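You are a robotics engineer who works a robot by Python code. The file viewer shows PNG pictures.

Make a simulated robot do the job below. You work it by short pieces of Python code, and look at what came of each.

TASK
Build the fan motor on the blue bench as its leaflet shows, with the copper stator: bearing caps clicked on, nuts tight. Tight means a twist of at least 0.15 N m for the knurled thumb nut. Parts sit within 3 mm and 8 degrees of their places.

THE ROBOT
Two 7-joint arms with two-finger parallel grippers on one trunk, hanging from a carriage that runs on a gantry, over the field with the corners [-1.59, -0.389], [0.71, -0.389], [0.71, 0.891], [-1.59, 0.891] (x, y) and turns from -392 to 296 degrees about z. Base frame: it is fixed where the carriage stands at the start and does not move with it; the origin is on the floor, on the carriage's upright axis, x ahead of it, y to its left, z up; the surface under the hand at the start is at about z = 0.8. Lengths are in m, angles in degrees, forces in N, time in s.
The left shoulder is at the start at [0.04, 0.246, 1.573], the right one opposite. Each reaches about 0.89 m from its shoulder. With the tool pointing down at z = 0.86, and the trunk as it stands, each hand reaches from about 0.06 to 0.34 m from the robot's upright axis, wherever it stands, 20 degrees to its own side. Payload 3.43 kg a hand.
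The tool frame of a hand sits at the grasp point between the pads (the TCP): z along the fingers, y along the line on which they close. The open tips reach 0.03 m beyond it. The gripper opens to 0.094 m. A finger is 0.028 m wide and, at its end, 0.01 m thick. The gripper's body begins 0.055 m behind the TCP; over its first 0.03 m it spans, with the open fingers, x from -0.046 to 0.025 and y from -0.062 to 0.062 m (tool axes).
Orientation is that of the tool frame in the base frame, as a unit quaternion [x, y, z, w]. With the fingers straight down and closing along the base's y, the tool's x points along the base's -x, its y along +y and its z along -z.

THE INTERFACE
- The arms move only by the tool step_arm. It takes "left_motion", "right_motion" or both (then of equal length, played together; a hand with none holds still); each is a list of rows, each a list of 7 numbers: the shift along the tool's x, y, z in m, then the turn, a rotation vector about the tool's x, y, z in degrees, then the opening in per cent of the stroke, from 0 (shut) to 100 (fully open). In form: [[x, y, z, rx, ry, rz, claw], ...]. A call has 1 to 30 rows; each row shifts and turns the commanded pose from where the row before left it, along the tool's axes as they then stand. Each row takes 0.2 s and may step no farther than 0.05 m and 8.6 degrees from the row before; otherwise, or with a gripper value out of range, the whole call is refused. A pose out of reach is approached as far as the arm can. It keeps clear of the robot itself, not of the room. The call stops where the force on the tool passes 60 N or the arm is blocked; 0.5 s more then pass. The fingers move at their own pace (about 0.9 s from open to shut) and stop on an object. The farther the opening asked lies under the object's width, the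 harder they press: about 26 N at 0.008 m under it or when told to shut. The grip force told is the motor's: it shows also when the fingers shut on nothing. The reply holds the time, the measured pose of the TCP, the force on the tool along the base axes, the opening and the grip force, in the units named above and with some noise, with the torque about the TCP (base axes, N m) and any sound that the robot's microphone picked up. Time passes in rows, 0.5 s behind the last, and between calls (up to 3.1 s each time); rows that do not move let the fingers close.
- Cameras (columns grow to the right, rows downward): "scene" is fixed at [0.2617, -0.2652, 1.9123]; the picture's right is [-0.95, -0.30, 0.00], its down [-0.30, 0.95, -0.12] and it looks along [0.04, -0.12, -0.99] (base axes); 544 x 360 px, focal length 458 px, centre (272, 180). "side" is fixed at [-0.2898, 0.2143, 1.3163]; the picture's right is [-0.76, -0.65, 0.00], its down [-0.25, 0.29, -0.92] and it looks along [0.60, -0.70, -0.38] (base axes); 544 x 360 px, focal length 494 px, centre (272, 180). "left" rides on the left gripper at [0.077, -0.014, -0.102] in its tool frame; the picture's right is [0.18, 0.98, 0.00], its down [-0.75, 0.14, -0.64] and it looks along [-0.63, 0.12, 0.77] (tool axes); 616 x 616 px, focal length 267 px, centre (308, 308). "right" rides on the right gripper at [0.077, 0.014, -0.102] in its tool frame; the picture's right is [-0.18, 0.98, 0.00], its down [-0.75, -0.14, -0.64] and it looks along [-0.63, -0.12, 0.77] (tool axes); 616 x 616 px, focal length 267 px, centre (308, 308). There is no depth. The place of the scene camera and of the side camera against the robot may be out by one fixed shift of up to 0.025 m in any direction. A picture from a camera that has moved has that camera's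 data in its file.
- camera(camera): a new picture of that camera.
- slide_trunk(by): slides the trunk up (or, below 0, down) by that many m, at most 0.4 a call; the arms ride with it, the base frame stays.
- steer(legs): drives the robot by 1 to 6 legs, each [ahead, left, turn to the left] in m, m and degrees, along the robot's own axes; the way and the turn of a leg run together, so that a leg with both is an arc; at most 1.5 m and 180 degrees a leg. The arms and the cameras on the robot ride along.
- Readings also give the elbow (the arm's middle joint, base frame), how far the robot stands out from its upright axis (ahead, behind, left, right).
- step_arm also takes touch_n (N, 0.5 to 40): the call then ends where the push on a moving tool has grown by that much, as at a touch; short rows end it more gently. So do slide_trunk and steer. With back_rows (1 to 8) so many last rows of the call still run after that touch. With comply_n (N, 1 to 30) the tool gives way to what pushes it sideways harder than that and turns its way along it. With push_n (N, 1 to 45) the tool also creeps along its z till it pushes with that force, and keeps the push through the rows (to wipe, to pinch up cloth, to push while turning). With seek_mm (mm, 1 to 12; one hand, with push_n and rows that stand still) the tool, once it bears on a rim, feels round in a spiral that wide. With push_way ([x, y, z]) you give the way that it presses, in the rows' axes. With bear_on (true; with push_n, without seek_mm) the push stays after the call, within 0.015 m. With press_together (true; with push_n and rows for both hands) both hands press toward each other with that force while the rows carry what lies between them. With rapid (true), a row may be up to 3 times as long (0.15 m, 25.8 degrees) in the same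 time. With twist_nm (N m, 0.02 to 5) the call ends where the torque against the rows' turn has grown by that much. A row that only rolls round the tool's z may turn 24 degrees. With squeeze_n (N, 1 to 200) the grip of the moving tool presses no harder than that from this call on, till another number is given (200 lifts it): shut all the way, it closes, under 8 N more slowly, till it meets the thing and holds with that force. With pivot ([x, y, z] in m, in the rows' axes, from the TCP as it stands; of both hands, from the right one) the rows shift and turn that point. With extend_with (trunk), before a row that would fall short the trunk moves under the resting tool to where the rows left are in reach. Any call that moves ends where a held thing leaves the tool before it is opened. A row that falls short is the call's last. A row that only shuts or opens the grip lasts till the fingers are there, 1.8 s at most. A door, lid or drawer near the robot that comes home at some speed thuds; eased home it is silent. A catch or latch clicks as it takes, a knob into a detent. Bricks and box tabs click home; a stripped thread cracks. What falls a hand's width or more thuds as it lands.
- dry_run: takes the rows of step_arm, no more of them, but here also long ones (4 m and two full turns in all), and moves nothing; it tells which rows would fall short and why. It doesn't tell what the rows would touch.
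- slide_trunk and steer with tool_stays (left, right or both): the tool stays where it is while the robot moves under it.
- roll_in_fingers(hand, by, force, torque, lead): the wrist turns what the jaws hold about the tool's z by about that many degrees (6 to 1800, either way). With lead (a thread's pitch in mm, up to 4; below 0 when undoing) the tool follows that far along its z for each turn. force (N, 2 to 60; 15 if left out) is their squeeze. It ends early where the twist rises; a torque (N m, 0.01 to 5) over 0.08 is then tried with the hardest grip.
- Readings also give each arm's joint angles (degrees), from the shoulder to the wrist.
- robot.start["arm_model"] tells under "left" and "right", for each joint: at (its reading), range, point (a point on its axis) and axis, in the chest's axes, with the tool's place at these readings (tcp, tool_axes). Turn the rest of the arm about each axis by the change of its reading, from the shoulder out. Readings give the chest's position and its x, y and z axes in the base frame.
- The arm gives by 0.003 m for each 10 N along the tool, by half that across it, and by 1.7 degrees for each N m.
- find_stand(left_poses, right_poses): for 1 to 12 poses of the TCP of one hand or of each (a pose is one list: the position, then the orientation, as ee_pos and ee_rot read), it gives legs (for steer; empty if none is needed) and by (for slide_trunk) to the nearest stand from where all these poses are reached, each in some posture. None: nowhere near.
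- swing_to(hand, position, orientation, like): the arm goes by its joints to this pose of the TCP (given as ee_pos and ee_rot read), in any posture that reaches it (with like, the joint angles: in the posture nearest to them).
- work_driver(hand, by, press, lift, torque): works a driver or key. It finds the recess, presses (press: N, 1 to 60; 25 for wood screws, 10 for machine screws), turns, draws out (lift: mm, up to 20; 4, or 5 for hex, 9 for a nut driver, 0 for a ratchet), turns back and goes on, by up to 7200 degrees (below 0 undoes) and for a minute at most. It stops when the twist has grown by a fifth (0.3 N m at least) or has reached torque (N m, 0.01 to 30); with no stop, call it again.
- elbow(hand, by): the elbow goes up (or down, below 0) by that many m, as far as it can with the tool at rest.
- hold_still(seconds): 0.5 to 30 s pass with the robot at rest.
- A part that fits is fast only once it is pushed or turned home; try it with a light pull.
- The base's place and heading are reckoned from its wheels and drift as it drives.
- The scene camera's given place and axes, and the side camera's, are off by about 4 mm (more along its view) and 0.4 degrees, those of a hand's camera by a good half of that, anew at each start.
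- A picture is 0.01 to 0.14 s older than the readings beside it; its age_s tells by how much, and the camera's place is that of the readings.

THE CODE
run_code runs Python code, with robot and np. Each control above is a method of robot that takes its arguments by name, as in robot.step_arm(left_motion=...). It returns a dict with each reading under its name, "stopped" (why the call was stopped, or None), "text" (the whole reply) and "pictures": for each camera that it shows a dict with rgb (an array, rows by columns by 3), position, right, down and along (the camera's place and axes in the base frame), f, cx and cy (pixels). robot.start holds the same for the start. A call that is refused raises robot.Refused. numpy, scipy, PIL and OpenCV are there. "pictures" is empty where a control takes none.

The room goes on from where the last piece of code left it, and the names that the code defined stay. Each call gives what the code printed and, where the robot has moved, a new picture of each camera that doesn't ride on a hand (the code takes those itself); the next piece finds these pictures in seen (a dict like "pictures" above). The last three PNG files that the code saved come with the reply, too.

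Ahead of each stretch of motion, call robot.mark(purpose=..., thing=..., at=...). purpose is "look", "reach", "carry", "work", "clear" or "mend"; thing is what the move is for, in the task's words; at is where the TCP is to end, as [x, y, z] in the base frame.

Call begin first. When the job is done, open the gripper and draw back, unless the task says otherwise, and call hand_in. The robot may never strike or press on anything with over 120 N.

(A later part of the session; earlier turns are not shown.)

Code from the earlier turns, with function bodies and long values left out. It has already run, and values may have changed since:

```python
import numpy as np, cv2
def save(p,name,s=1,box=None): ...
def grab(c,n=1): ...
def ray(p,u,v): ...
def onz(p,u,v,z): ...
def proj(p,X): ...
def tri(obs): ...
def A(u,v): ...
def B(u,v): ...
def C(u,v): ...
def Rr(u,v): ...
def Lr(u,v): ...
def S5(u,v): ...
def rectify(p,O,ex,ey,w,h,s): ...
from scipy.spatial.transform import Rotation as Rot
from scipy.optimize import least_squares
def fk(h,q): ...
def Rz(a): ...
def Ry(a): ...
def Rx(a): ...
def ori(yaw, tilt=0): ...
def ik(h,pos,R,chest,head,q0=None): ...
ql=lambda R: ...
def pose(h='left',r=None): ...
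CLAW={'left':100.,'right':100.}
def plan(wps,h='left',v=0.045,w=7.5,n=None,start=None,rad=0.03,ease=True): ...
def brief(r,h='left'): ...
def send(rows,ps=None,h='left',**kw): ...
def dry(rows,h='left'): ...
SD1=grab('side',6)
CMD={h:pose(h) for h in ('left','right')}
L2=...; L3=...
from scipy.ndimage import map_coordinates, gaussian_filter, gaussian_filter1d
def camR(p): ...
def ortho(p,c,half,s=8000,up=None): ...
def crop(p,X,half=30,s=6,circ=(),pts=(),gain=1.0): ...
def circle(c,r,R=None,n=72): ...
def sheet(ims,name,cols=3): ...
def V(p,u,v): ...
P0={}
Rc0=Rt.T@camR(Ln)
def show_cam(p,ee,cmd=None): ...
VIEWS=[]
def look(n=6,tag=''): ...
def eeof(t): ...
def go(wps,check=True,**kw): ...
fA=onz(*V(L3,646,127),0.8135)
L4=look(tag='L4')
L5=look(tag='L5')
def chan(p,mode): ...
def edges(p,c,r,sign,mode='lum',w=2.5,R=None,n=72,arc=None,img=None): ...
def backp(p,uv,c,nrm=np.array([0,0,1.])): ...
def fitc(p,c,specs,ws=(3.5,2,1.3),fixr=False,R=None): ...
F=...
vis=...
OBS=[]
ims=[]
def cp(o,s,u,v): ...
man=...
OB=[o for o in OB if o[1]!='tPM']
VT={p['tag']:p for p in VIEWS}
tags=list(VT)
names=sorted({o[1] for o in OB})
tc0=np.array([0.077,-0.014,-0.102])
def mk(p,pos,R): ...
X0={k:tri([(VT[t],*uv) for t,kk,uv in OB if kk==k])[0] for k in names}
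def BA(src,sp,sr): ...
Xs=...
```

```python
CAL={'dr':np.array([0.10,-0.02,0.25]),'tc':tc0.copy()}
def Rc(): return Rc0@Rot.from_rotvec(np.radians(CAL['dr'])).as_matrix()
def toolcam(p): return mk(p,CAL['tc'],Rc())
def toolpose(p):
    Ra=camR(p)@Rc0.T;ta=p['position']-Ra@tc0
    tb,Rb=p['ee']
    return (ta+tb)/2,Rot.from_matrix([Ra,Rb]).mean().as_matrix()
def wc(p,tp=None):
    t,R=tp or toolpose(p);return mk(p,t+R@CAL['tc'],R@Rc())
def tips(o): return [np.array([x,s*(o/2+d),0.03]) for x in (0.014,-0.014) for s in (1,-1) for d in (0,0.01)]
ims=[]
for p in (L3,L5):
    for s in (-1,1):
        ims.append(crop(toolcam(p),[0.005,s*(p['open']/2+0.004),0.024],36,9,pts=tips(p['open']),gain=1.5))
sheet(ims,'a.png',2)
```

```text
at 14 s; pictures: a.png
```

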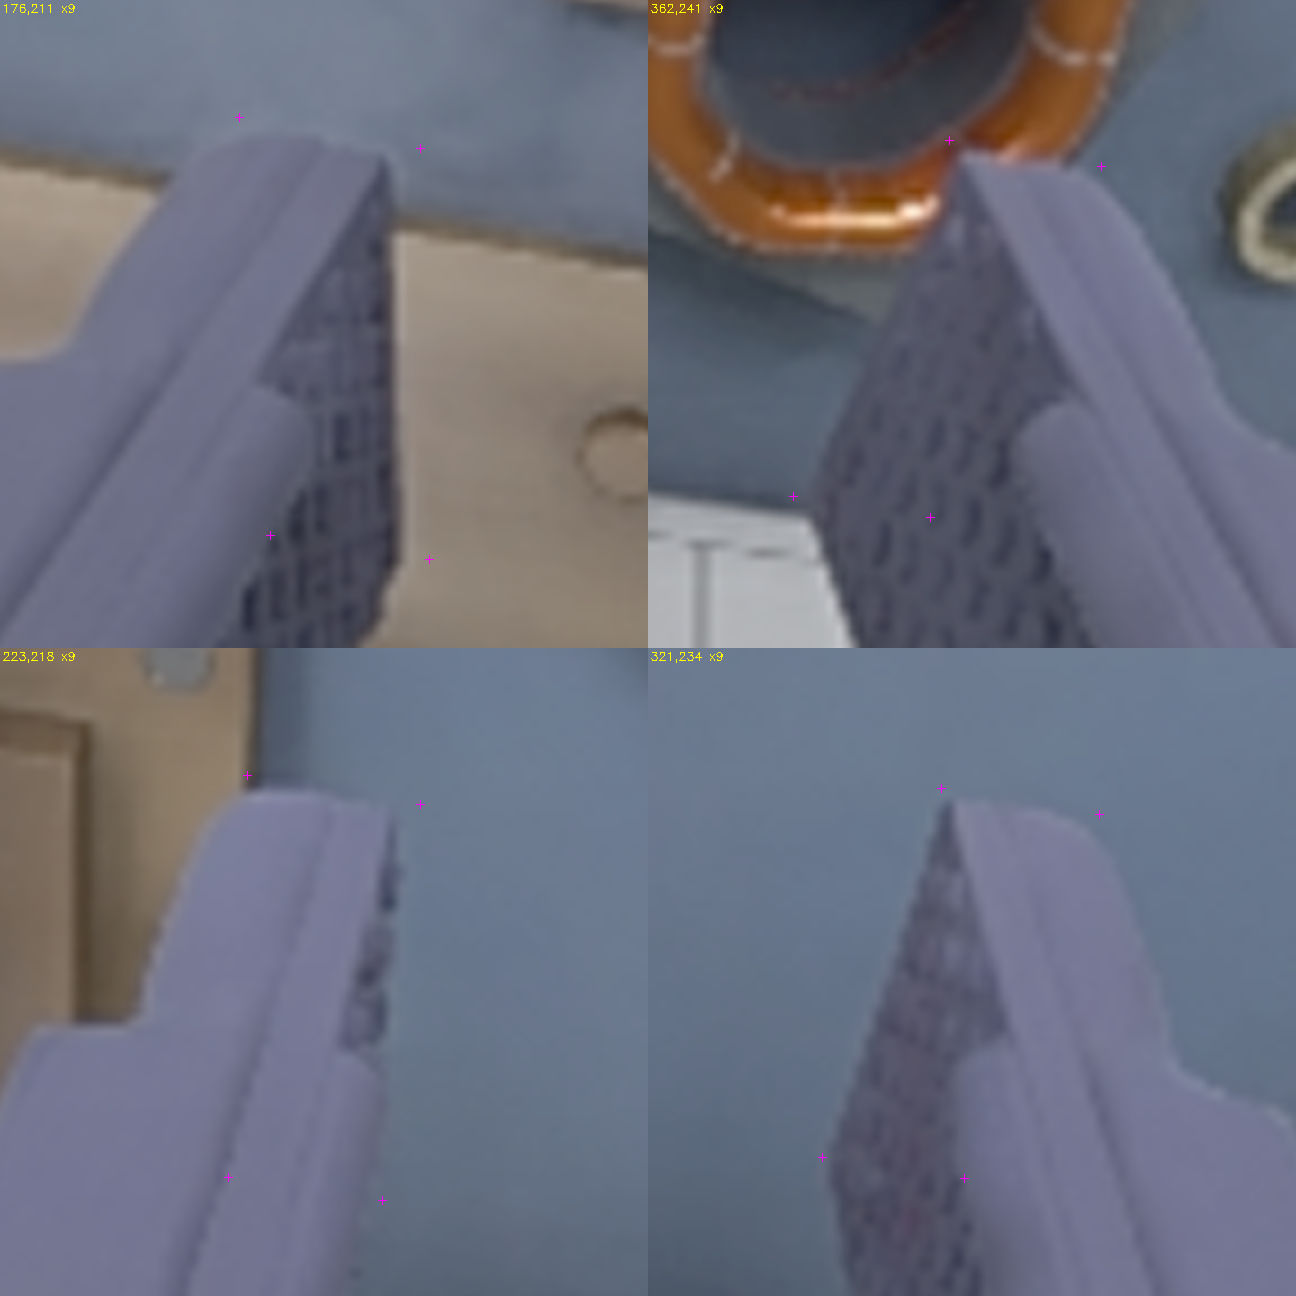

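```python
fo=[((176,211),386,158,0.0939,1,-1),((176,211),402,563,0.0939,-1,-1),((362,241),314,152,0.0939,1,1),((362,241),160,512,0.0939,-1,1),((223,218),393,164,0.0456,1,-1),((321,234),302,152,0.0456,1,1),((321,234),181,522,0.0456,-1,1)]
def f(x):
    c=mk(L3,tc0+x[:3]/1e3,Rc())
    return np.r_[np.concatenate([(proj(c,[sx*(0.014+x[4]/1e3),sy*(o/2+x[3]/1e3),0.03])-cp(org,9,u,v))/0.4 for org,u,v,o,sx,sy in fo]),x[:3]/2.5]
s=least_squares(f,np.zeros(5));print(np.round(s.x,2),np.round(s.fun*0.4,2));print(np.sqrt(np.diag(np.linalg.inv(s.jac.T@s.jac))))
```

```text
[-0.32  0.52  1.96  0.81 -0.15] [ 0.1  -0.33 -0.17  0.36  0.08  0.27 -0.35 -0.35  0.06  0.03  0.04  0.14
  0.22 -0.13 -0.05  0.08  0.31]
[0.50687089 0.11193509 0.85319256 0.2587564  0.13275299]
at 14 s; pictures: none, as the robot has not moved
```

```python
CAL['tc']=tc0+np.array([-0.3,0.5,1.5])/1e3
ZB=0.7990
def sync(p):
    CMD['left']=toolpose(p);return wc(p)
W5=sync(L5)
c,rs,rms,n=fitc(W5,[0.4728,-0.290,ZB+0.0103],[(0.012,-1,'r'),(0.0083,1,'r')]);print(c,rs,rms,CMD['left'][0])
robot.mark(purpose='reach',thing='felt ring',at=[float(c[0]),float(c[1]),0.835])
go([([c[0],c[1],0.87],ori(-90),42),([c[0],c[1],ZB+0.0055+0.03],ori(-90),40)],v=0.03)
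p=look(tag='g1');w=sync(p);print(CMD['left'][0],p['ee'][0])
c2,rs,rms,n=fitc(w,c,[(0.012,-1,'r'),(0.0083,1,'r')]);print(c2,rs,rms,'in tool',np.round(CMD['left'][1].T@(c2-CMD['left'][0])*1e3,2))
sheet([crop(w,c2,70,6,[(c2,r_) for r_ in rs]),p['rgb']],'a.png',2)
```

```text
[ 0.47354743 -0.28961836  0.8093    ] [0.01218773 0.00842778] 0.17801350958723794 [ 0.47422543 -0.29521989  0.92489363]
t 16.0 pos [ 0.4727 -0.2897  0.8358] err mm [-0.8 -0.1  1.3] deg [-0.    0.32 -0.16] F [0.6, -0.1, -0.4] T [-0.07, -0.02, 0.02] open 0.0435 grip 0.0 q [-8.0, -4.4, 65.1, 86.6, -27.6, -78.2, -39.4] stopped: None
   > left joints allow a turn about the tool's z of: [250.0, -360.0]
[ 0.47325122 -0.29098208  0.83585294] [ 0.4727 -0.2897  0.8358]
[ 0.47431135 -0.29148873  0.8093    ] [0.01228384 0.0084334 ] 0.18030342168518487 in tool [-0.53  1.21 26.55]
at 16 s; pictures: scene, side, a.png
```

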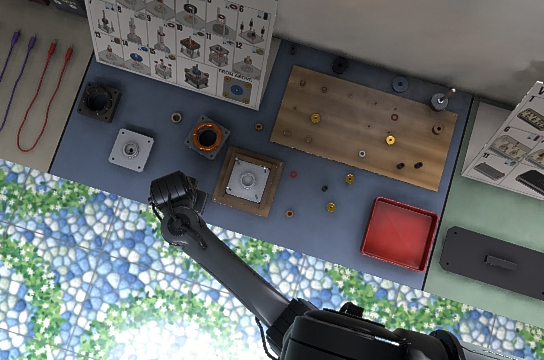

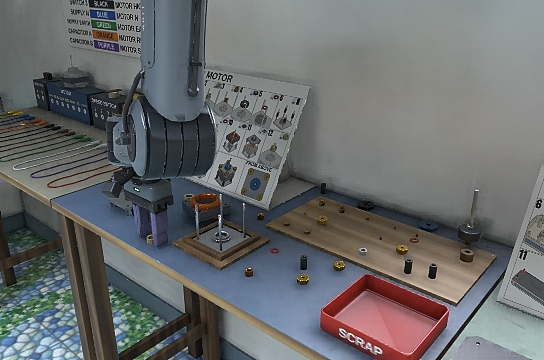

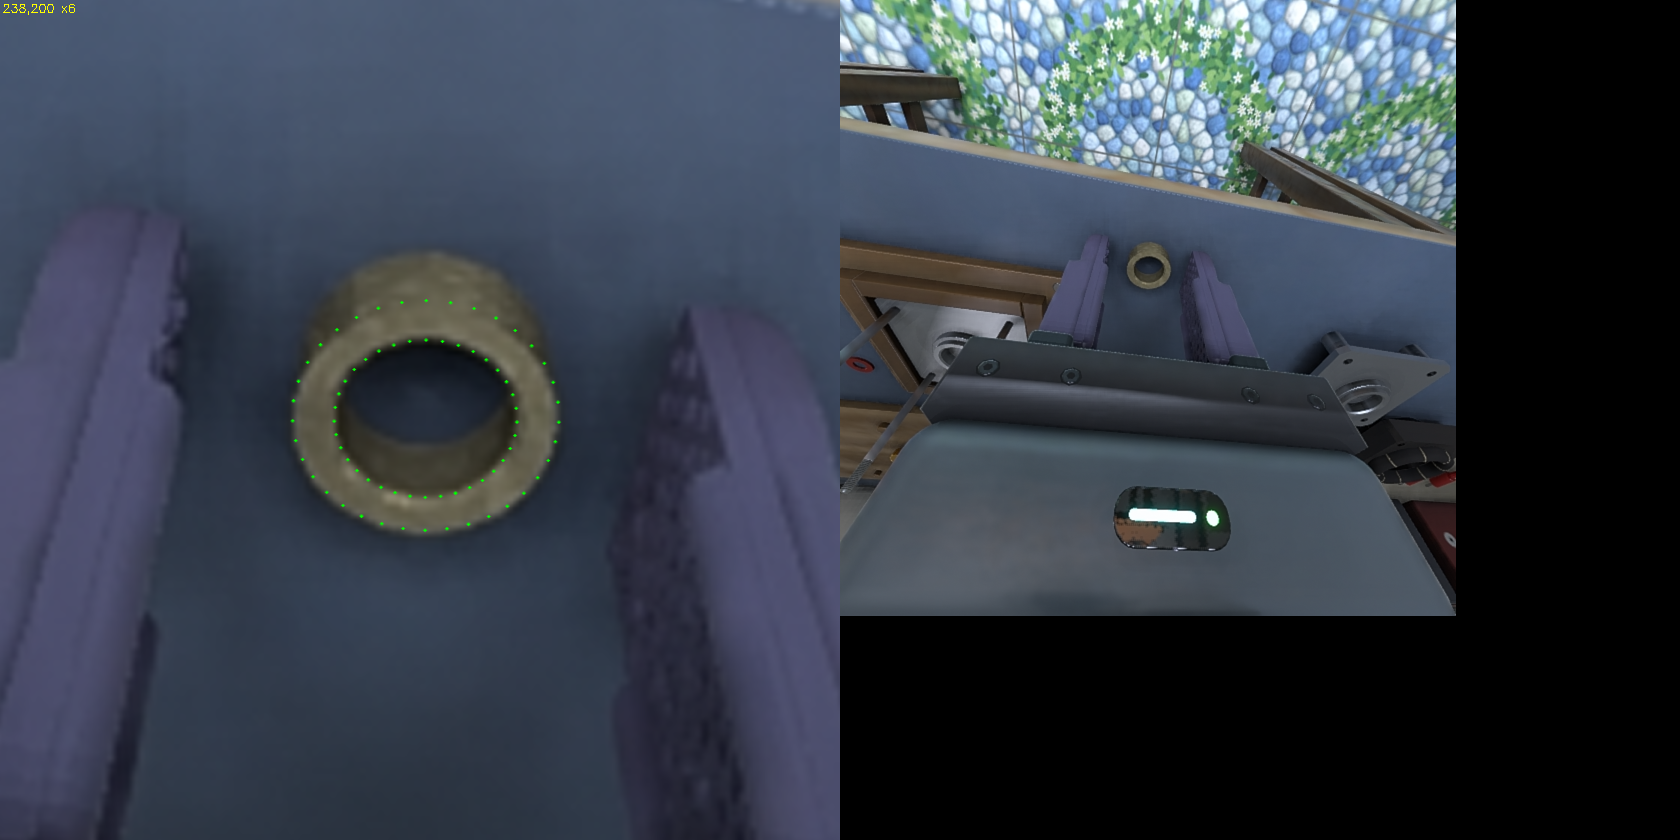

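```python
def grip(claw=0,n=1,**kw):
    return send([[0,0,0,0,0,0,claw]]*n,None,**kw)
r=send([[0,0.001,0,0,0,0,30],[0,0,0,0,0,0,0]],None,squeeze_n=12)
p=look(tag='g1c');w=sync(p);print(CMD['left'][0],p['ee'][0])
def fitcyl(p,c,ro,ri,h,specs,R=None,ws=(3,1.8,1.2),free=(1,1,1,0,1,1),tilt=False,verbose=True):
    """c: centre of top face, R: axes (z up along the cylinder). specs: (which 'to','ti','bo','bi', sign, mode, arc). free: x,y,z,ro,ri,h"""
    R=np.eye(3) if R is None else R
    x=np.r_[np.array(c)*1e3,ro*1e3,ri*1e3,h*1e3,0,0];fr=np.array(list(free)+[tilt,tilt],bool)
    ims={s[2]:chan(p,s[2]) for s in specs}
    def geo(x,wh):
        Rm=R@Rot.from_rotvec(np.radians([x[6],x[7],0])).as_matrix()
        return x[:3]/1e3-(Rm[:,2]*x[5]/1e3 if wh[0]=='b' else 0),(x[3] if wh[1]=='o' else x[4])/1e3,Rm
    for w_ in ws:
        E=[]
        for s in specs:
            cc,rr,Rm=geo(x,s[0]);E.append(edges(p,cc,rr,s[1],s[2],w_,R=Rm,arc=s[3] if len(s)>3 else None,img=ims[s[2]])[0])
        def f(y):
            xx=x.copy();xx[fr]=y;out=[]
            for s,e in zip(specs,E):
                cc,rr,Rm=geo(xx,s[0])
                if len(e): out.append((np.linalg.norm(backp(p,e,cc,Rm[:,2])-cc,axis=1)-rr)*p['f']/np.linalg.norm(cc-p['position']))
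            return np.concatenate(out+[0.003*(y-x[fr])])
        s_=least_squares(f,x[fr],loss='cauchy',f_scale=0.4);x[fr]=s_.x
    if verbose: print('cyl c',np.round(x[:3],2),'OD',round(2*x[3],2),'ID',round(2*x[4],2),'h',round(x[5],2),'tilt',np.round(x[6:],1),'res px',round(float(np.median(abs(s_.fun))),2),[len(e) for e in E])
    return x[:3]/1e3,x[3]/1e3,x[4]/1e3,x[5]/1e3,[geo(x,s[0]) for s in specs]
RT=np.diag([1.,-1,-1]) # 'up' axes in the tool frame: x toward the camera
tcam=toolcam(p)
FELT=[('to',-1,'r'),('ti',1,'r'),('bo',-1,'rb',[(300,60)]),('bi',1,'rb',[(135,225)])]
o1=fitcyl(toolcam(VIEWS[-2]),[0.001,0.001,0.024],0.012,0.0083,0.011,FELT,RT)
o=fitcyl(tcam,[0.001,0,0.024],0.012,0.0083,0.011,[('to',-1,'r',[(110,250),(290,70)])]+FELT[1:],RT)
sheet([crop(tcam,o[0],45,8,o[4]),crop(toolcam(VIEWS[-2]),o1[0],45,8,o1[4])],'a.png',2)
```

```text
t 17.8 pos [ 0.473  -0.2894  0.8358] err mm [0. 0. 0.] deg [0. 0. 0.] F [0.3, 0.2, 0.2] T [0.05, 0.01, -0.02] open 0.0235 grip 10.6 q [-7.9, -4.3, 65.3, 86.4, -27.7, -78.2, -39.5] stopped: None
   > left joints allow a turn about the tool's z of: [250.0, -360.0]
[ 0.47322274 -0.2899059   0.83562268] [ 0.473  -0.2894  0.8358]
cyl c [ 0.92  0.93 24.18] OD 24.0 ID 16.55 h 9.08 tilt [0. 0.] res px 0.26 [61, 72, 25, 19]
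cyl c [ 1.29 -0.36 22.82] OD 24.0 ID 16.4 h 8.85 tilt [0. 0.] res px 0.22 [38, 68, 25, 19]
at 18 s; pictures: scene, side, a.png
```

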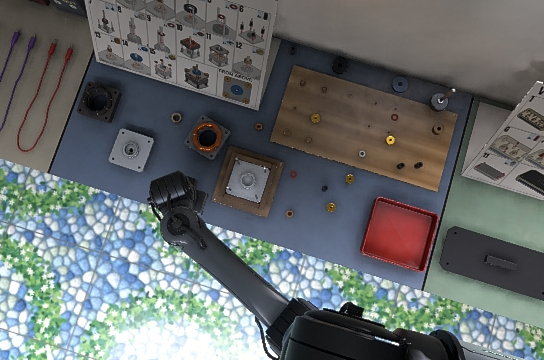

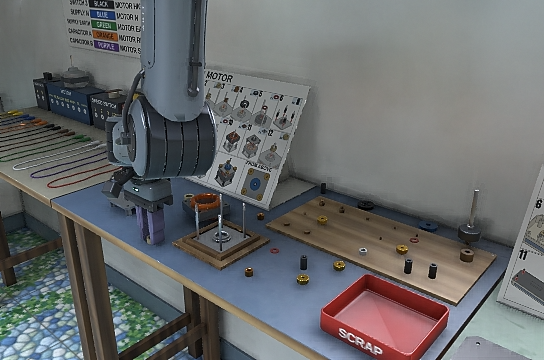

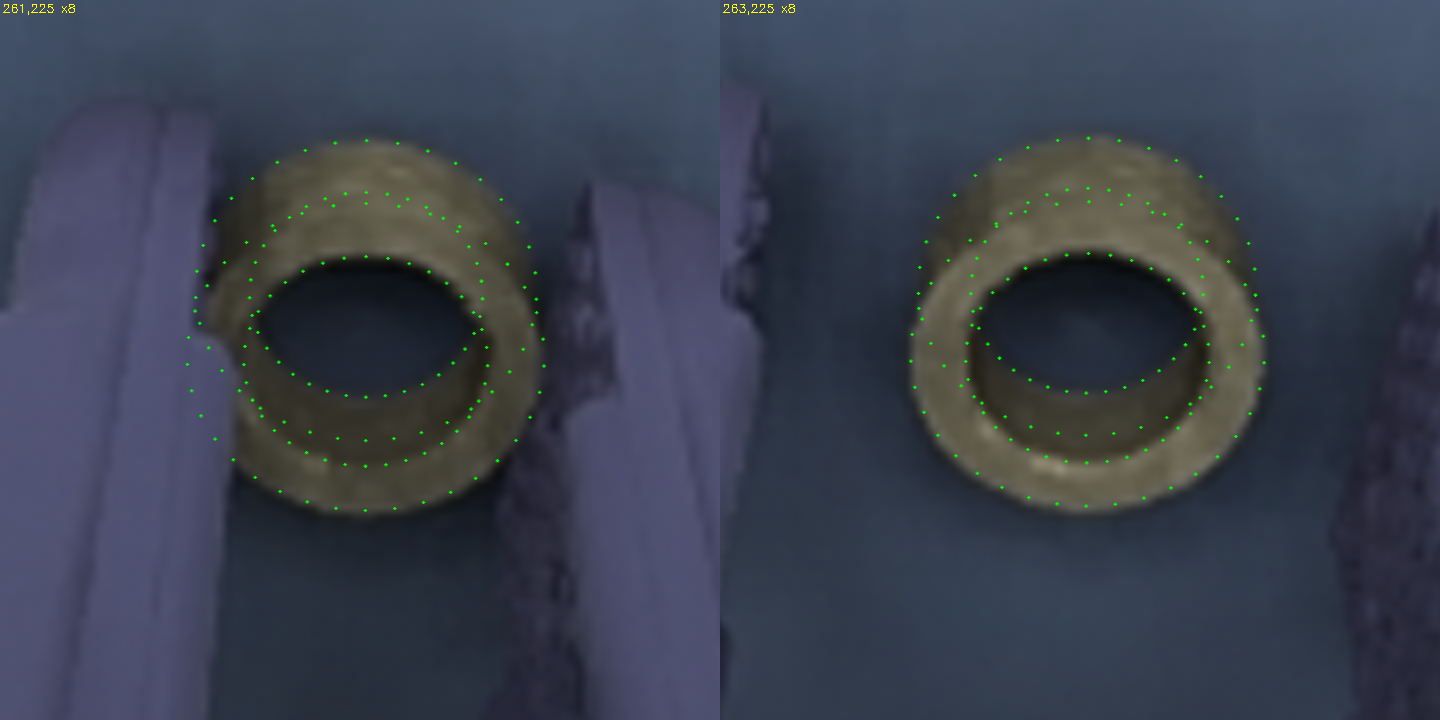

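```python
NC=np.array([0.3596,-0.3755]);D=ori(-90)
robot.mark(purpose='carry',thing='felt ring',at=[0.3596,-0.3755,0.853])
p0=CMD['left'][0]
go([([p0[0],p0[1],0.95],D),([NC[0],NC[1],0.95],D),([NC[0],NC[1]-0.0004,0.868],D)],v=0.04,rad=0.035)
p=look(tag='n1');w=sync(p);print(CMD['left'][0],p['ee'][0])
def rodpts(z,c=None,yaw=0): 
    c=NC if c is None else c
    return [np.r_[np.array(c[:2])+Rz(yaw)[:2,:2]@[sx*0.033,sy*0.033],z] for sx in (1,-1) for sy in (1,-1)]
sheet([crop(w,[NC[0],NC[1],0.83],130,5,[([NC[0],NC[1],0.8215],0.0125)]+[(x,0.0025) for x in rodpts(0.8143)+rodpts(0.889)])],'a.png',1)
```

```text
t 20.9 pos [ 0.3596 -0.3782  0.865 ] err mm [ 0.  -2.3 -3. ] deg [-0.08 -0.08  0.32] F [0.4, 0.2, 0.4] T [0.0, -0.01, -0.02] open 0.0234 grip 10.0 q [-13.0, -11.0, 38.6, 100.0, 2.3, -82.8, -43.2] stopped: None
   > left joints allow a turn about the tool's z of: [260.0, -90.0]
[ 0.3596168  -0.37863513  0.86522925] [ 0.3596 -0.3782  0.865 ]
at 21 s; pictures: scene, side, a.png
```

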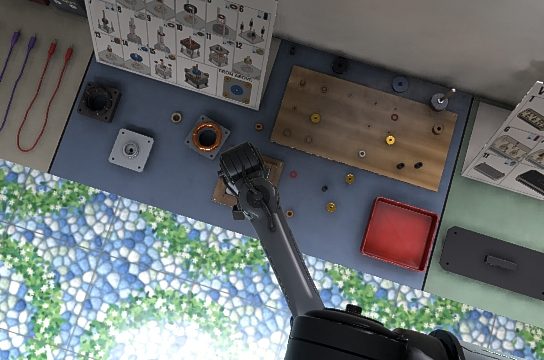

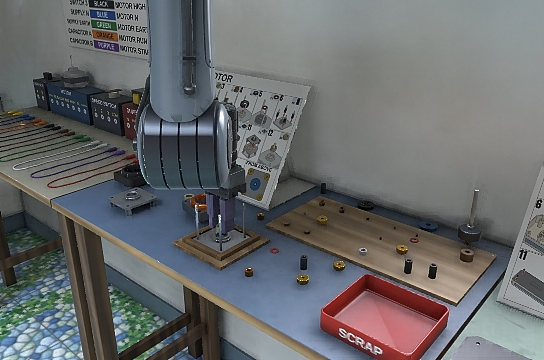

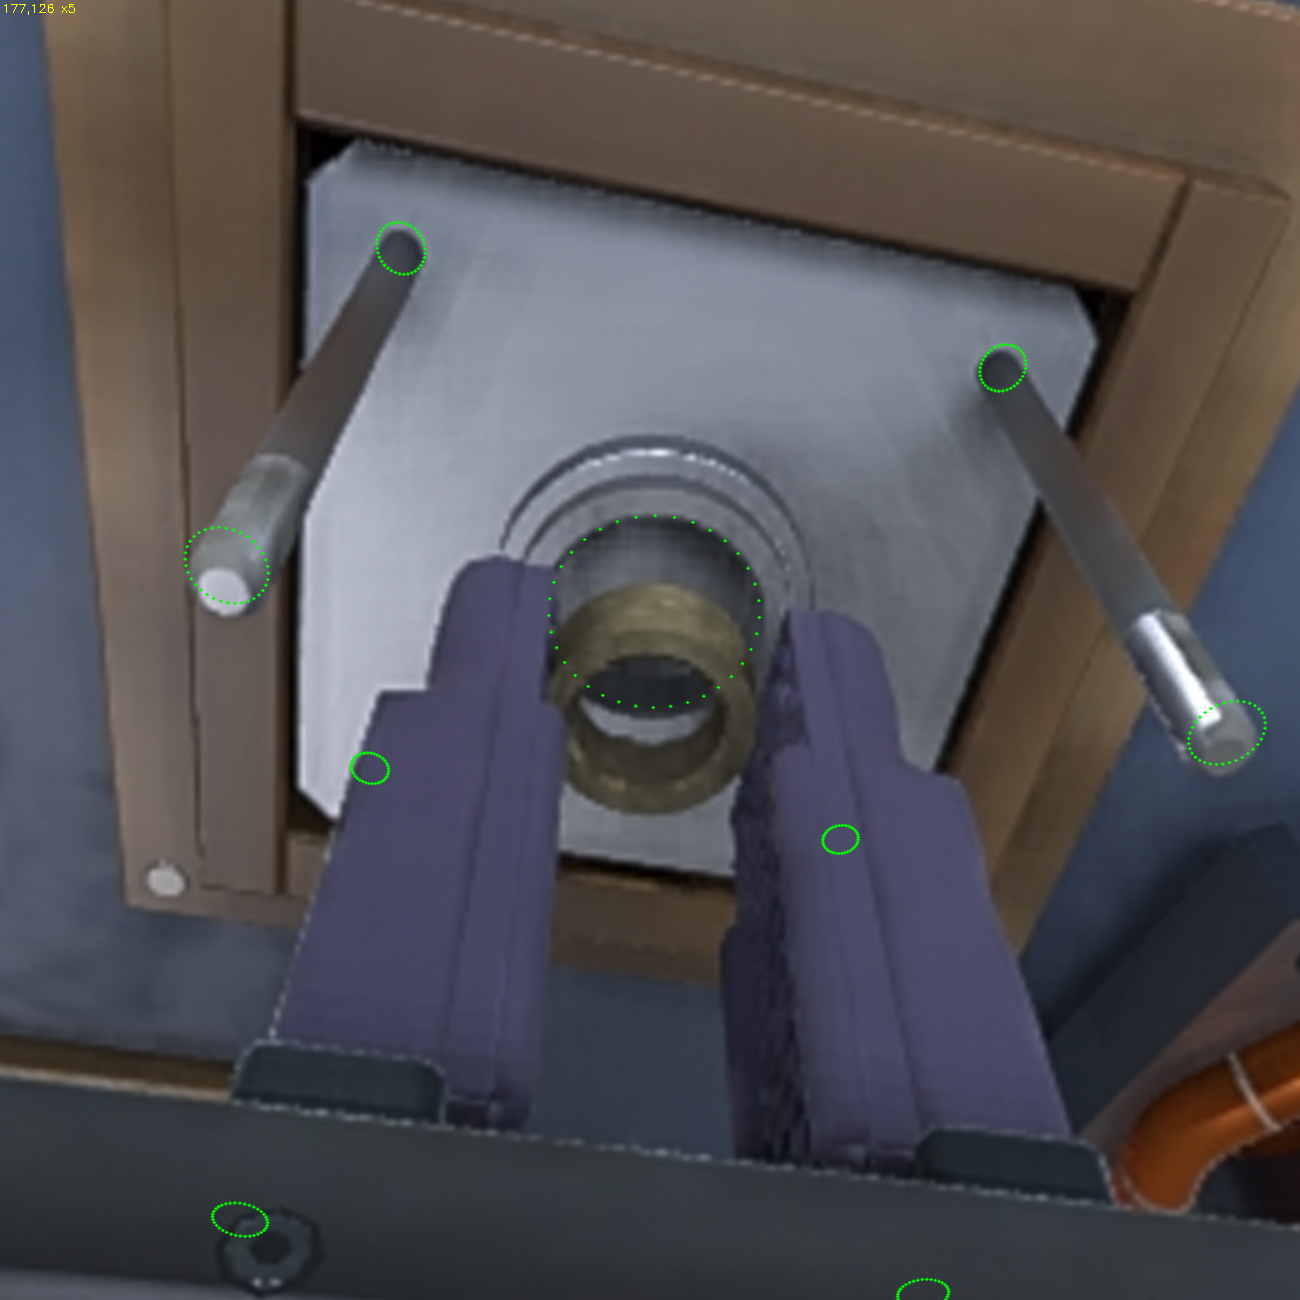

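```python
BODY=np.array([[130,334],[487,374],[530,450],[616,600],[616,616],[0,616],[0,480],[80,400]])
def handmask(p,extra=()):
    m=np.zeros((616,616),np.uint8);cv2.fillPoly(m,[BODY],1)
    tc_=toolcam(p);o=p['open']/2
    for s in (1,-1):
        for (z0,z1,t,xw) in ((0.031,0.01,0.0115,0.0145),(0.012,-0.055,0.021,0.0155)):
            q=proj(tc_,[[x,s*(o+d),z] for x in (xw,-xw) for d in (-0.0005,t) for z in (z0,z1)])
            cv2.fillConvexPoly(m,cv2.convexHull(np.round(q).astype(np.int32)),1)
    for X in extra: cv2.fillConvexPoly(m,cv2.convexHull(np.round(proj(tc_,X)).astype(np.int32)),1)
    return cv2.dilate(m,np.ones((5,5),np.uint8))
def cylpts(c,r,h,R=RT): return np.r_[circle(c,r,R,16),circle(np.array(c)-R[:,2]*h,r,R,16)]
def seg(a,b,N,sign,n=24):
    a=np.array(a,float);b=np.array(b,float);t=np.linspace(0,1,n)[:,None]
    return a+(b-a)*t,np.tile((b-a)/np.linalg.norm(b-a),(n,1)),np.tile(np.array(N,float),(n,1)),sign
def arcf(c,r,sign,a0=0,a1=360,n=36,R=np.eye(3)):
    t=np.radians(np.linspace(a0,a1,n,endpoint=False)+(a1-a0)/n/2);N=np.stack([np.cos(t),np.sin(t),0*t],1)@R.T;T_=np.stack([-np.sin(t),np.cos(t),0*t],1)@R.T
    return np.array(c)+r*N,T_,N,sign
def rodf(c,r,z0,z1,C,n=20,sign=0,ax=np.array([0,0,1.])):
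    a=np.array([c[0],c[1],z0]);b=a+ax*(z1-z0)
    d=C-a;d=d-ax*(d@ax);L_=np.linalg.norm(d);d/=L_;nn=np.cross(ax,d);k=r/L_
    return [seg(a+r*(s*nn*np.sqrt(1-k*k)+d*k),b+r*(s*nn*np.sqrt(1-k*k)+d*k),s*nn,sign,n) for s in (1,-1)]
def findedges(p,cam,feats,w,mask):
    X=np.concatenate([f[0] for f in feats]);T_=np.concatenate([f[1] for f in feats]);N=np.concatenate([f[2] for f in feats]);sg=np.concatenate([np.full(len(f[0]),f[3]) for f in feats])
    q=proj(cam,X);tg=proj(cam,X+T_*1e-4)-q;nr=np.stack([tg[:,1],-tg[:,0]],1);nr/=np.linalg.norm(nr,axis=1)[:,None]
    nr*=np.where(np.sum(nr*(proj(cam,X+N*1e-4)-q),1)<0,-1,1)[:,None]
    s=np.arange(-w-.8,w+.81,0.1);S=q[:,None]+nr[:,None]*s[None,:,None]
    if '_sp' not in p:
        from scipy.ndimage import spline_filter
        p['_sp']=[spline_filter(p['rgb'][...,k].astype(float)) for k in range(3)]
    g=np.stack([gaussian_filter1d(map_coordinates(I,[S[...,1],S[...,0]],order=3,mode='nearest',prefilter=False),4,axis=1,order=1)*10 for I in p['_sp']],-1)[:,8:-8]
    mag=np.linalg.norm(g,axis=-1);lum=g.mean(-1)
    mag=np.where((sg[:,None]==0)|(lum*sg[:,None]>0),mag,0)
    k=mag.argmax(1);st=mag[np.arange(len(k)),k]
    qi=np.clip(np.round(q).astype(int),0,615)
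    ok=(k>0)&(k<mag.shape[1]-1)&(q.min(1)>3)&(q.max(1)<612)&(st>6)&(mask[qi[:,1],qi[:,0]]==0)
    return q+nr*s[8:-8][k][:,None],nr,ok,np.clip(st/30,0.3,1)
def track(views,model,par,sig,ws=(4,2.2,1.3),sp=0.7,sr=0.08,calsig=0,draw=None):
    """views: list of (p,mask,toolpose). model(par,cam,p)->feats. sig: prior sigma of free pars"""
    ks=list(sig);x=np.zeros(len(ks)+6*len(views)+3)
    def un(x):
        pr=dict(par);pr.update({k:par[k]+x[i] for i,k in enumerate(ks)});out=[]
        dr=Rot.from_rotvec(np.radians(x[-3:])).as_matrix()
        for i,(p,m,tp) in enumerate(views):
            y=x[len(ks)+6*i:][:6];R=Rot.from_rotvec(np.radians(y[3:])).as_matrix()@tp[1];t=tp[0]+y[:3]/1e3
            out.append((mk(p,t+R@CAL['tc'],R@Rc()@dr),(t,R)))
        return pr,out
    for w_ in ws:
        pr,cs=un(x);E=[findedges(v[0],c[0],model(pr,c[0],v[0]),w_,v[1]) for v,c in zip(views,cs)]
        def f(x):
            pr,cs=un(x);out=[]
            for v,c,(e,nr,ok,wt) in zip(views,cs,E):
                X=np.concatenate([f_[0] for f_ in model(pr,c[0],v[0])])
                r=np.sum((proj(c[0],X)-e)*nr,1)[ok]/0.5
                out.append(np.sign(r)*np.sqrt(np.log1p(r*r))*wt[ok]*0.6)
            y=x[len(ks):-3].reshape(-1,6)
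            return np.concatenate(out+[x[:len(ks)]/np.array([sig[k] for k in ks]),(y[:,:3]/sp).ravel(),(y[:,3:]/sr).ravel(),x[-3:]/max(calsig,1e-5)])
        s_=least_squares(f,x,diff_step=None,x_scale=1.0,max_nfev=30);x=s_.x
    pr,cs=un(x);sd=np.sqrt(np.diag(np.linalg.inv(s_.jac.T@s_.jac)))
    if ks: print({k:(round(pr[k],2),round(sd[i],2)) for i,k in enumerate(ks)})
    for i,v in enumerate(views): print(' ',v[0]['tag'],'corr',np.round(x[len(ks)+6*i:][:6],2),'sd',np.round(sd[len(ks)+6*i:][:3],2),'n',E[i][2].sum())
    if calsig: print('cal',np.round(x[-3:],3),np.round(sd[-3:],3))
    track.cal=x[-3:];track.E=E
    return pr,cs
def overlay(p,cam,feats,X,half,s,ok=None,gain=1.0):
    a=crop(cam,X,half,s,gain=gain);c=proj(cam,X);u0,v0=int(round(c[0]))-half,int(round(c[1]))-half
    q=(proj(cam,np.concatenate([f[0] for f in feats]))-[u0,v0]+.5)*s-.5
    for i,(x,y) in enumerate(q): cv2.circle(a,(int(round(x*8)),int(round(y*8))),8,(0,255,0) if ok is None or ok[i] else (255,0,0),-1,cv2.LINE_AA,3)
    return a
NP={'x':359.6,'y':-375.5,'yaw':0.,'zp':814.,'hp':42.,'rr':2.2,'zr':821.3,'ri':12.7,'ro':15.5,'zt':890.5,'rt':1.5,'hr':33.,'fi':43.,'zf':817.,'bx':359.6,'by':-375.5,'bh':69.5,'zb':808.,'byaw':0.}
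def nest(pr,cam,p,parts=('rods','plate','pocket','tops','base'),zlo=None):
    Rr_=Rz(pr['yaw']);c=np.array([pr['x'],pr['y'],0])/1e3;fe=[];C=cam['position']
    Pq=lambda x,y,z:c+Rr_@np.array([x,y,z])/1e3
    for sx in (1,-1):
        for sy in (1,-1):
            b=Pq(sx*pr['hr'],sy*pr['hr'],pr['zp'])
            if 'rods' in parts: fe+=rodf(b,pr['rr']/1e3,zlo or b[2]+0.004,0.870,C,16)
            if 'plate' in parts:
                a=np.degrees(np.arctan2(*(C-b)[1::-1]));fe.append(arcf(b,pr['rr']/1e3,1,a-70,a+70,6))
            if 'tops' in parts: fe.append(arcf(Pq(sx*pr['hr'],sy*pr['hr'],pr['zt']),pr['rt']/1e3,0,n=8))
    if 'plate' in parts:
        h=pr['hp']
        for N in ([1,0,0],[-1,0,0],[0,-1,0]):
            N=np.array(N);T_=np.array([-N[1],N[0],0])
            fe.append(seg(Pq(*(N*h+T_*35)[:2],pr['zp']),Pq(*(N*h-T_*35)[:2],pr['zp']),Rr_@N,-1,24))
    if 'pocket' in parts: fe.append(arcf(Pq(0,0,pr['zr']),pr['ri']/1e3,1,n=48))
    if 'base' in parts:
        Rb=Rz(pr['byaw']);cb=np.array([pr['bx'],pr['by'],0])/1e3;Q=lambda x,y,z:cb+Rb@np.array([x,y,z])/1e3
        for N in ([1,0,0],[-1,0,0],[0,-1,0],[0,1,0]):
            N=np.array(N);T_=np.array([-N[1],N[0],0]);h=pr['bh']
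            z=pr['zb'] if (C-Q(*(N*h)[:2],0))@N<0 else 800.
            fe.append(seg(Q(*(N*h+T_*62)[:2],z),Q(*(N*h-T_*62)[:2],z),Rb@N,0,24))
    return fe
n1=VIEWS[-1]
vs=[(q,handmask(q),toolpose(q)) for q in (L2,L3,L4,L5)]+[(n1,handmask(n1,[cylpts([0.0005,0,0.024],0.0125,0.012)]),toolpose(n1))]
import time;t0=time.time()
NP1,cs=track(vs,nest,NP,{'x':3,'y':3,'yaw':1,'zp':2,'hp':2,'rr':.5,'zr':2,'ri':1,'zt':2,'rt':.5,'hr':.3,'bx':3,'by':3,'bh':2,'zb':2,'byaw':1},ws=(3,2,1.3),calsig=0.2);print(time.time()-t0)
sheet([overlay(v[0],c[0],nest(NP1,c[0],v[0]),[*NC,0.83],h,s,e[2]) for v,c,e,h,s in zip(vs,cs,track.E,(90,90,90,120,180),(4,4,4,3,2))][1:],'a.png',2)
```

```text
{'x': (np.float64(360.18), np.float64(0.44)), 'y': (np.float64(-376.7), np.float64(0.45)), 'yaw': (np.float64(0.02), np.float64(0.13)), 'zp': (np.float64(813.16), np.float64(0.41)), 'hp': (np.float64(42.67), np.float64(0.1)), 'rr': (np.float64(2.34), np.float64(0.03)), 'zr': (np.float64(820.73), np.float64(0.43)), 'ri': (np.float64(13.31), np.float64(0.08)), 'zt': (np.float64(890.03), np.float64(0.34)), 'rt': (np.float64(1.54), np.float64(0.06)), 'hr': (np.float64(33.04), np.float64(0.06)), 'bx': (np.float64(360.18), np.float64(0.47)), 'by': (np.float64(-376.55), np.float64(0.48)), 'bh': (np.float64(69.8), np.float64(0.17)), 'zb': (np.float64(807.29), np.float64(0.54)), 'byaw': (np.float64(0.13), np.float64(0.14))}
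  L2 corr [ 0.12 -0.06 -0.13  0.01 -0.   -0.01] sd [0.52 0.56 0.52] n 304
  L3 corr [-0.83  0.19 -0.32  0.01  0.02  0.02] sd [0.39 0.4  0.46] n 381
  L4 corr [ 0.2   0.18  0.61 -0.   -0.   -0.01] sd [0.45 0.48 0.53] n 279
  L5 corr [-0.02 -0.44 -0.04 -0.01 -0.02  0.02] sd [0.42 0.46 0.44] n 260
  n1 corr [ 0.47  0.26 -0.19 -0.03  0.01 -0.01] sd [0.35 0.36 0.3 ] n 200
cal [-0.214  0.006 -0.027] [0.071 0.09  0.098]
45.527060985565186
at 21 s; pictures: a.png
```

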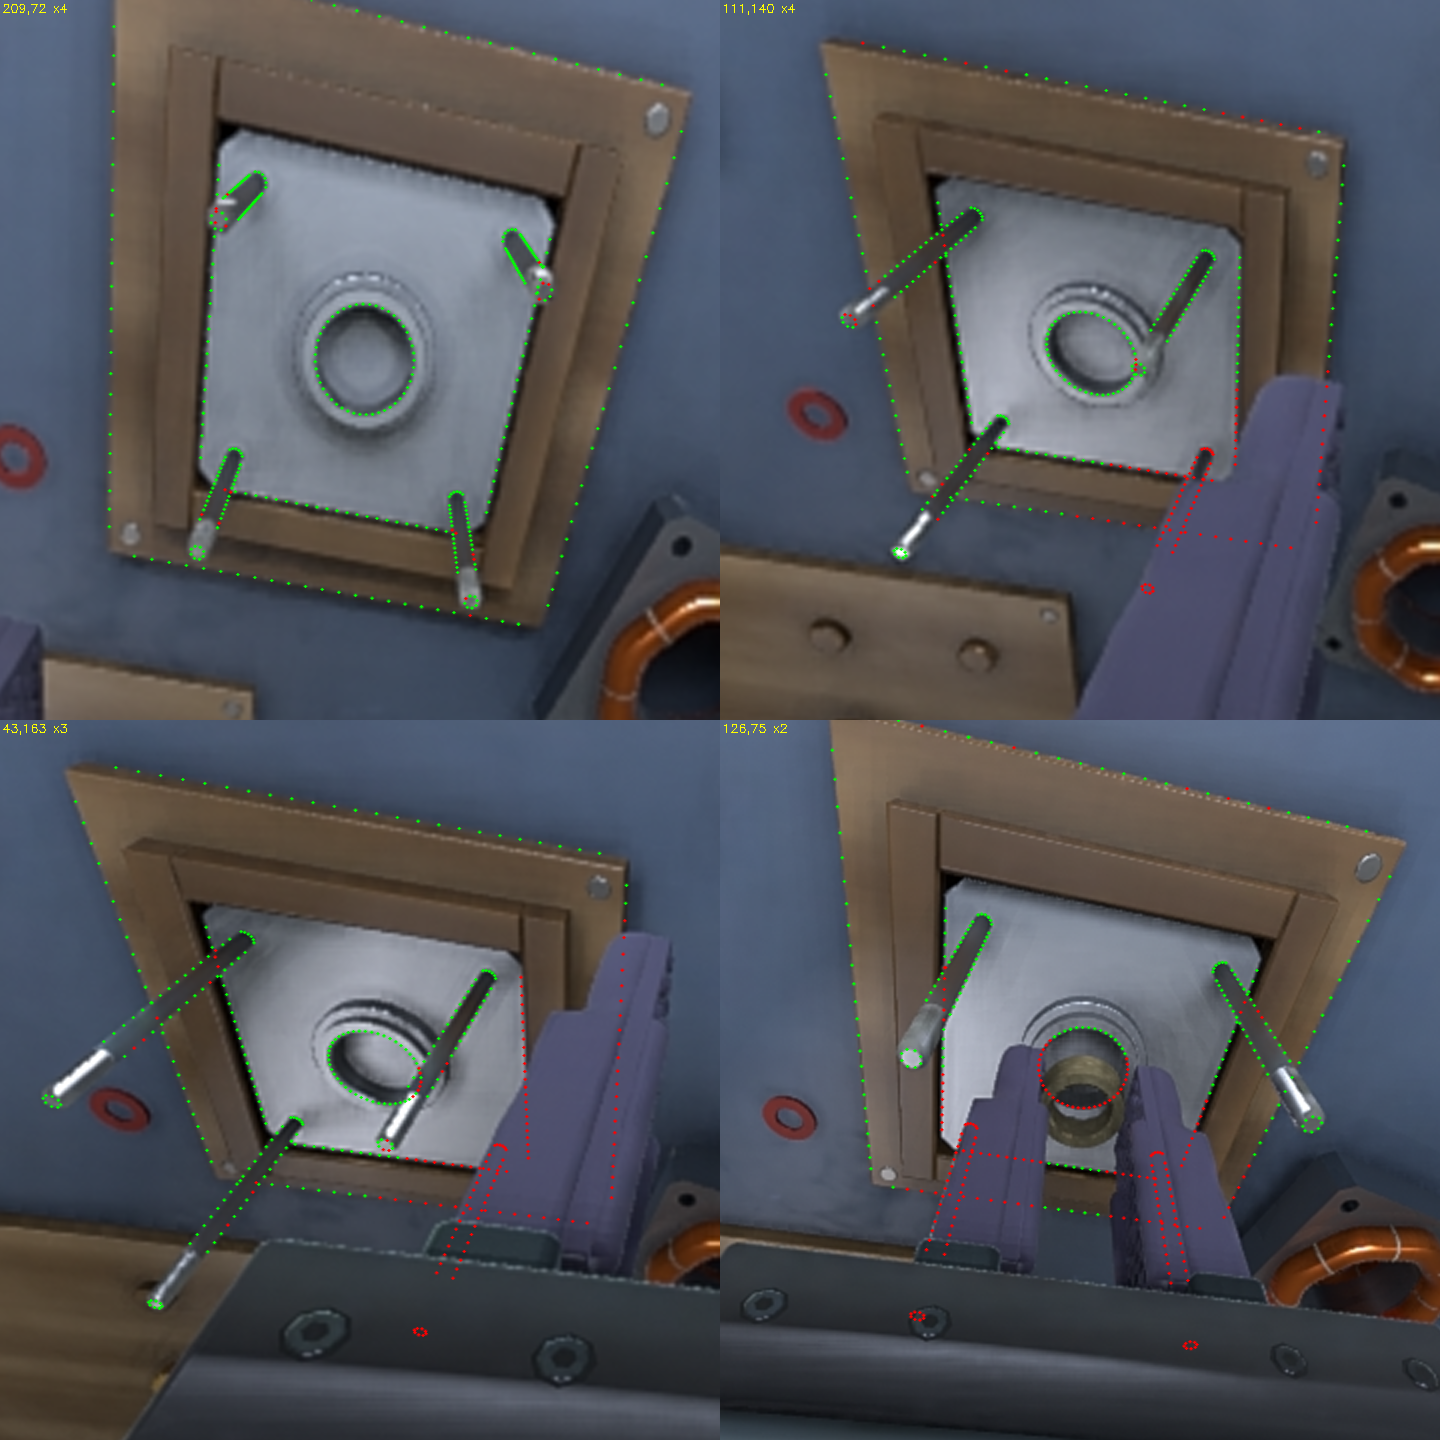

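```python
CAL['dr']=CAL['dr']+track.cal
def f(x):
    c=mk(L3,tc0+x[:3]/1e3,Rc())
    return np.r_[np.concatenate([(proj(c,[sx*(0.014+x[4]/1e3),sy*(o/2+x[3]/1e3),0.03])-cp(org,9,u,v))/0.4 for org,u,v,o,sx,sy in fo]),x[:3]/1.5]
s=least_squares(f,np.zeros(5));print(np.round(s.x,2))
dt=(tc0+s.x[:3]/1e3-CAL['tc']);CAL['tc']=tc0+s.x[:3]/1e3;sh=D@dt*1e3;print('shift',sh)
NP=dict(NP1)
for k in ('x','bx'): NP[k]+=sh[0]
for k in ('y','by'): NP[k]+=sh[1]
for k in ('zp','zr','zt','zb'): NP[k]+=sh[2]
NP['hr']=33.0;NP['yaw']=0.05;NP['byaw']=0.05
print({k:round(v,2) for k,v in NP.items()})
NC=np.array([NP['x'],NP['y']])/1e3
def locate(p,extra=(),parts=('rods','plate','pocket','tops','base'),zlo=None,show=True,sig={},more=None,half=150,s=4,cz=0.83):
    mod=lambda pr,cam,q:nest(pr,cam,q,parts,zlo)+(more(pr,cam,q) if more else [])
    pr,cs=track([(p,handmask(p,extra),toolpose(p))],mod,NP,sig,ws=(3.5,2,1.3),sp=0.8,sr=0.06)
    cam,tp=cs[0];p['tp']=tp;CMD['left']=tp
    print('TCP',np.round(tp[0]*1e3,2),'rot err',np.round(np.degrees(Rot.from_matrix(tp[1]@D.T).as_rotvec()),2))
    locate.im=overlay(p,cam,mod(pr,cam,p),[*NC,cz],half,s,track.E[0][2]);locate.pr=pr
    return cam,tp
cam,tp=locate(n1,[cylpts([0.0005,0,0.024],0.0125,0.012)])
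o=fitcyl(toolcam(n1),[0.001,0,0.024],0.0121,0.0083,0.009,[('to',-1,'rb',[(130,230)]),('ti',1,'rb',[(310,50)]),('bo',-1,'rb',[(300,60)]),('bi',1,'rb',[(135,225)])],RT,free=(1,1,0,1,1,1))
cb=tp[0]+tp[1]@(o[0]+[0,0,o[3]]);print('ring bottom',np.round(cb*1e3,2),'off',np.round((cb[:2]-NC)*1e3,2))
sheet([crop(toolcam(n1),o[0],45,8,o[4])],'a.png',1)
```

```text
[ 0.37  0.39  1.89  0.91 -0.09]
shift [-0.10696309  0.66699431 -0.39086061]
{'x': np.float64(360.08), 'y': np.float64(-376.03), 'yaw': 0.05, 'zp': np.float64(812.77), 'hp': np.float64(42.67), 'rr': np.float64(2.34), 'zr': np.float64(820.34), 'ri': np.float64(13.31), 'ro': 15.5, 'zt': np.float64(889.64), 'rt': np.float64(1.54), 'hr': 33.0, 'fi': 43.0, 'zf': 817.0, 'bx': np.float64(360.07), 'by': np.float64(-375.88), 'bh': np.float64(69.8), 'zb': np.float64(806.9), 'byaw': 0.05}
  n1 corr [ 0.48  0.18 -0.26 -0.02  0.   -0.01] sd [0.06 0.07 0.14] n 204
TCP [ 360.1  -378.45  864.97] rot err [-0.07 -0.1   0.26]
cyl c [ 0.71 -0.19 24.  ] OD 24.04 ID 16.77 h 8.94 tilt [0. 0.] res px 0.17 [21, 21, 25, 19]
ring bottom [ 359.96 -377.78  832.03] off [-0.12 -1.75]
at 21 s; pictures: a.png
```

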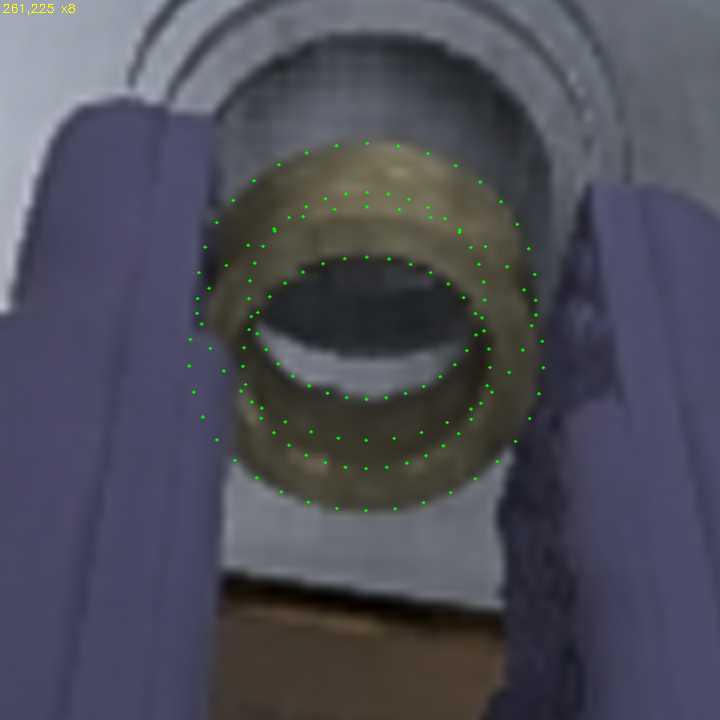

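```python
def rel(*ds,claw=None,**kw):
    """rows from base-frame shifts in mm"""
    R=CMD['left'][1];cl=CLAW['left'] if claw is None else claw
    cls=cl if isinstance(cl,(list,tuple)) else [cl]*len(ds)
    return send([[*map(float,R.T@np.array(d,float)/1e3),0,0,0,c_] for d,c_ in zip(ds,cls)],None,**kw)
r=rel((0.12,1.8,-4),(0,0,-4),(0,0,-3),(0,0,-2.5),touch_n=4)
p=look(tag='n2');cam,tp=locate(p,[cylpts([0.0005,0,0.024],0.0125,0.012)])
sheet([crop(cam,[*NC,0.822],50,8,[([*NC,0.8203],0.0133)])],'a.png',1)
```

```text
t 22.3 pos [ 0.361  -0.3746  0.8555] err mm [0. 0. 0.] deg [0. 0. 0.] F [0.6, -0.6, 0.4] T [-0.01, 0.04, 0.07] open 0.0234 grip 10.3 q [-12.8, -11.2, 39.4, 98.5, 1.9, -81.4, -43.5] stopped: stopped in row 4 (left hand): the force on the tool changed by as much as was asked; the commanded pose now lies on the row's line, as far along as the tool got
   > left joints allow a turn about the tool's z of: [260.0, -50.0]
   > stopped in row 4 (left hand): the force on the tool changed by as much as was asked; the commanded pose now lies on the row's line, as far along as the tool got
  n2 corr [ 0.1  -0.23 -0.34 -0.02  0.01 -0.02] sd [0.05 0.07 0.13] n 185
TCP [ 361.2  -375.07  856.08] rot err [-0.11 -0.08  0.3 ]
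at 22 s; pictures: scene, side, a.png
```

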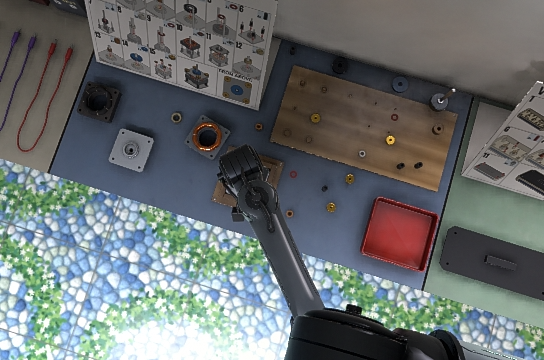

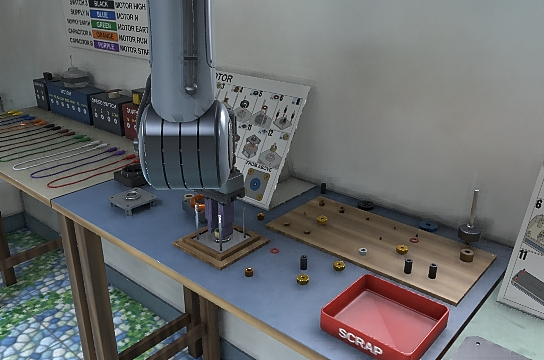

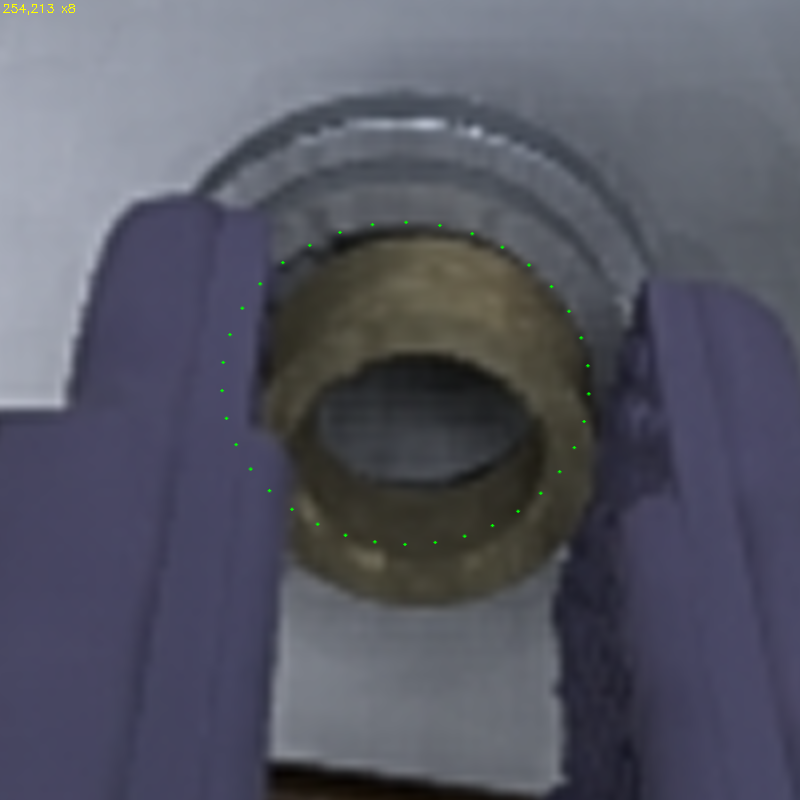

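```python
r=rel((-0.9,-1.6,0))
p=look(tag='n3');cam,tp=locate(p,[cylpts([0.0005,0,0.024],0.0125,0.012)])
print(r['text'])
sheet([crop(cam,[*NC,0.822],50,8,[([*NC,0.8203],0.0133)])],'a.png',1)
```

```text
t 22.9 pos [ 0.3596 -0.3758  0.8552] err mm [0. 0. 0.] deg [0. 0. 0.] F [-0.5, -1.5, 0.5] T [-0.03, 0.0, 0.0] open 0.0234 grip 10.0 q [-12.9, -11.1, 38.9, 98.5, 2.1, -81.4, -43.2] stopped: None
   > left joints allow a turn about the tool's z of: [260.0, -50.0]
  n3 corr [-0.33 -0.15  0.33 -0.03  0.01 -0.02] sd [0.05 0.06 0.13] n 184
TCP [ 359.71 -376.63  855.97] rot err [-0.09 -0.07  0.3 ]
time: 22.9
left_ee_pos: [0.3596, -0.3758, 0.8552]
left_ee_rot: [0.705, 0.709, 0.0, 0.001]
left_wrist_force: [-0.5, -1.5, 0.5]
left_ft_torque: [-0.03, 0.0, 0.0]
left_opening: 0.0234
left_grasp_force: 10.0
left_joint angles: [-12.9, -11.1, 38.9, 98.5, 2.1, -81.4, -43.2]
left_elbow: [0.1223, -0.1168, 1.1297]
right_ee_pos: [-0.381, -0.4344, 1.0693]
right_ee_rot: [0.688, 0.704, -0.12, 0.126]
right_wrist_force: [0.0, -0.9, -0.1]
right_ft_torque: [0.0, -0.02, -0.03]
right_opening: 0.0937
right_grasp_force: 0.0
right_joint angles: [2.3, 76.0, -32.4, 139.1, -62.4, -46.0, 129.1]
right_elbow: [-0.6436, -0.2099, 1.3649]
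left joints allow a turn about the tool's z of: [260.0, -50.0]
trunk travel left (down, up): [-0.616, 0.165]
robot x, y, heading: [-0.0781, -0.1272, -88.9]
stands out: [0.323, 0.094, 0.484, 0.648]
chest position: [-0.0755, -0.1283, 1.4613]
chest axes: [[0.0216, -0.9998, -0.0001], [0.9998, 0.0216, 0.0], [0.0, -0.0001, 1.0]]
at 23 s; pictures: scene, side, a.png
```

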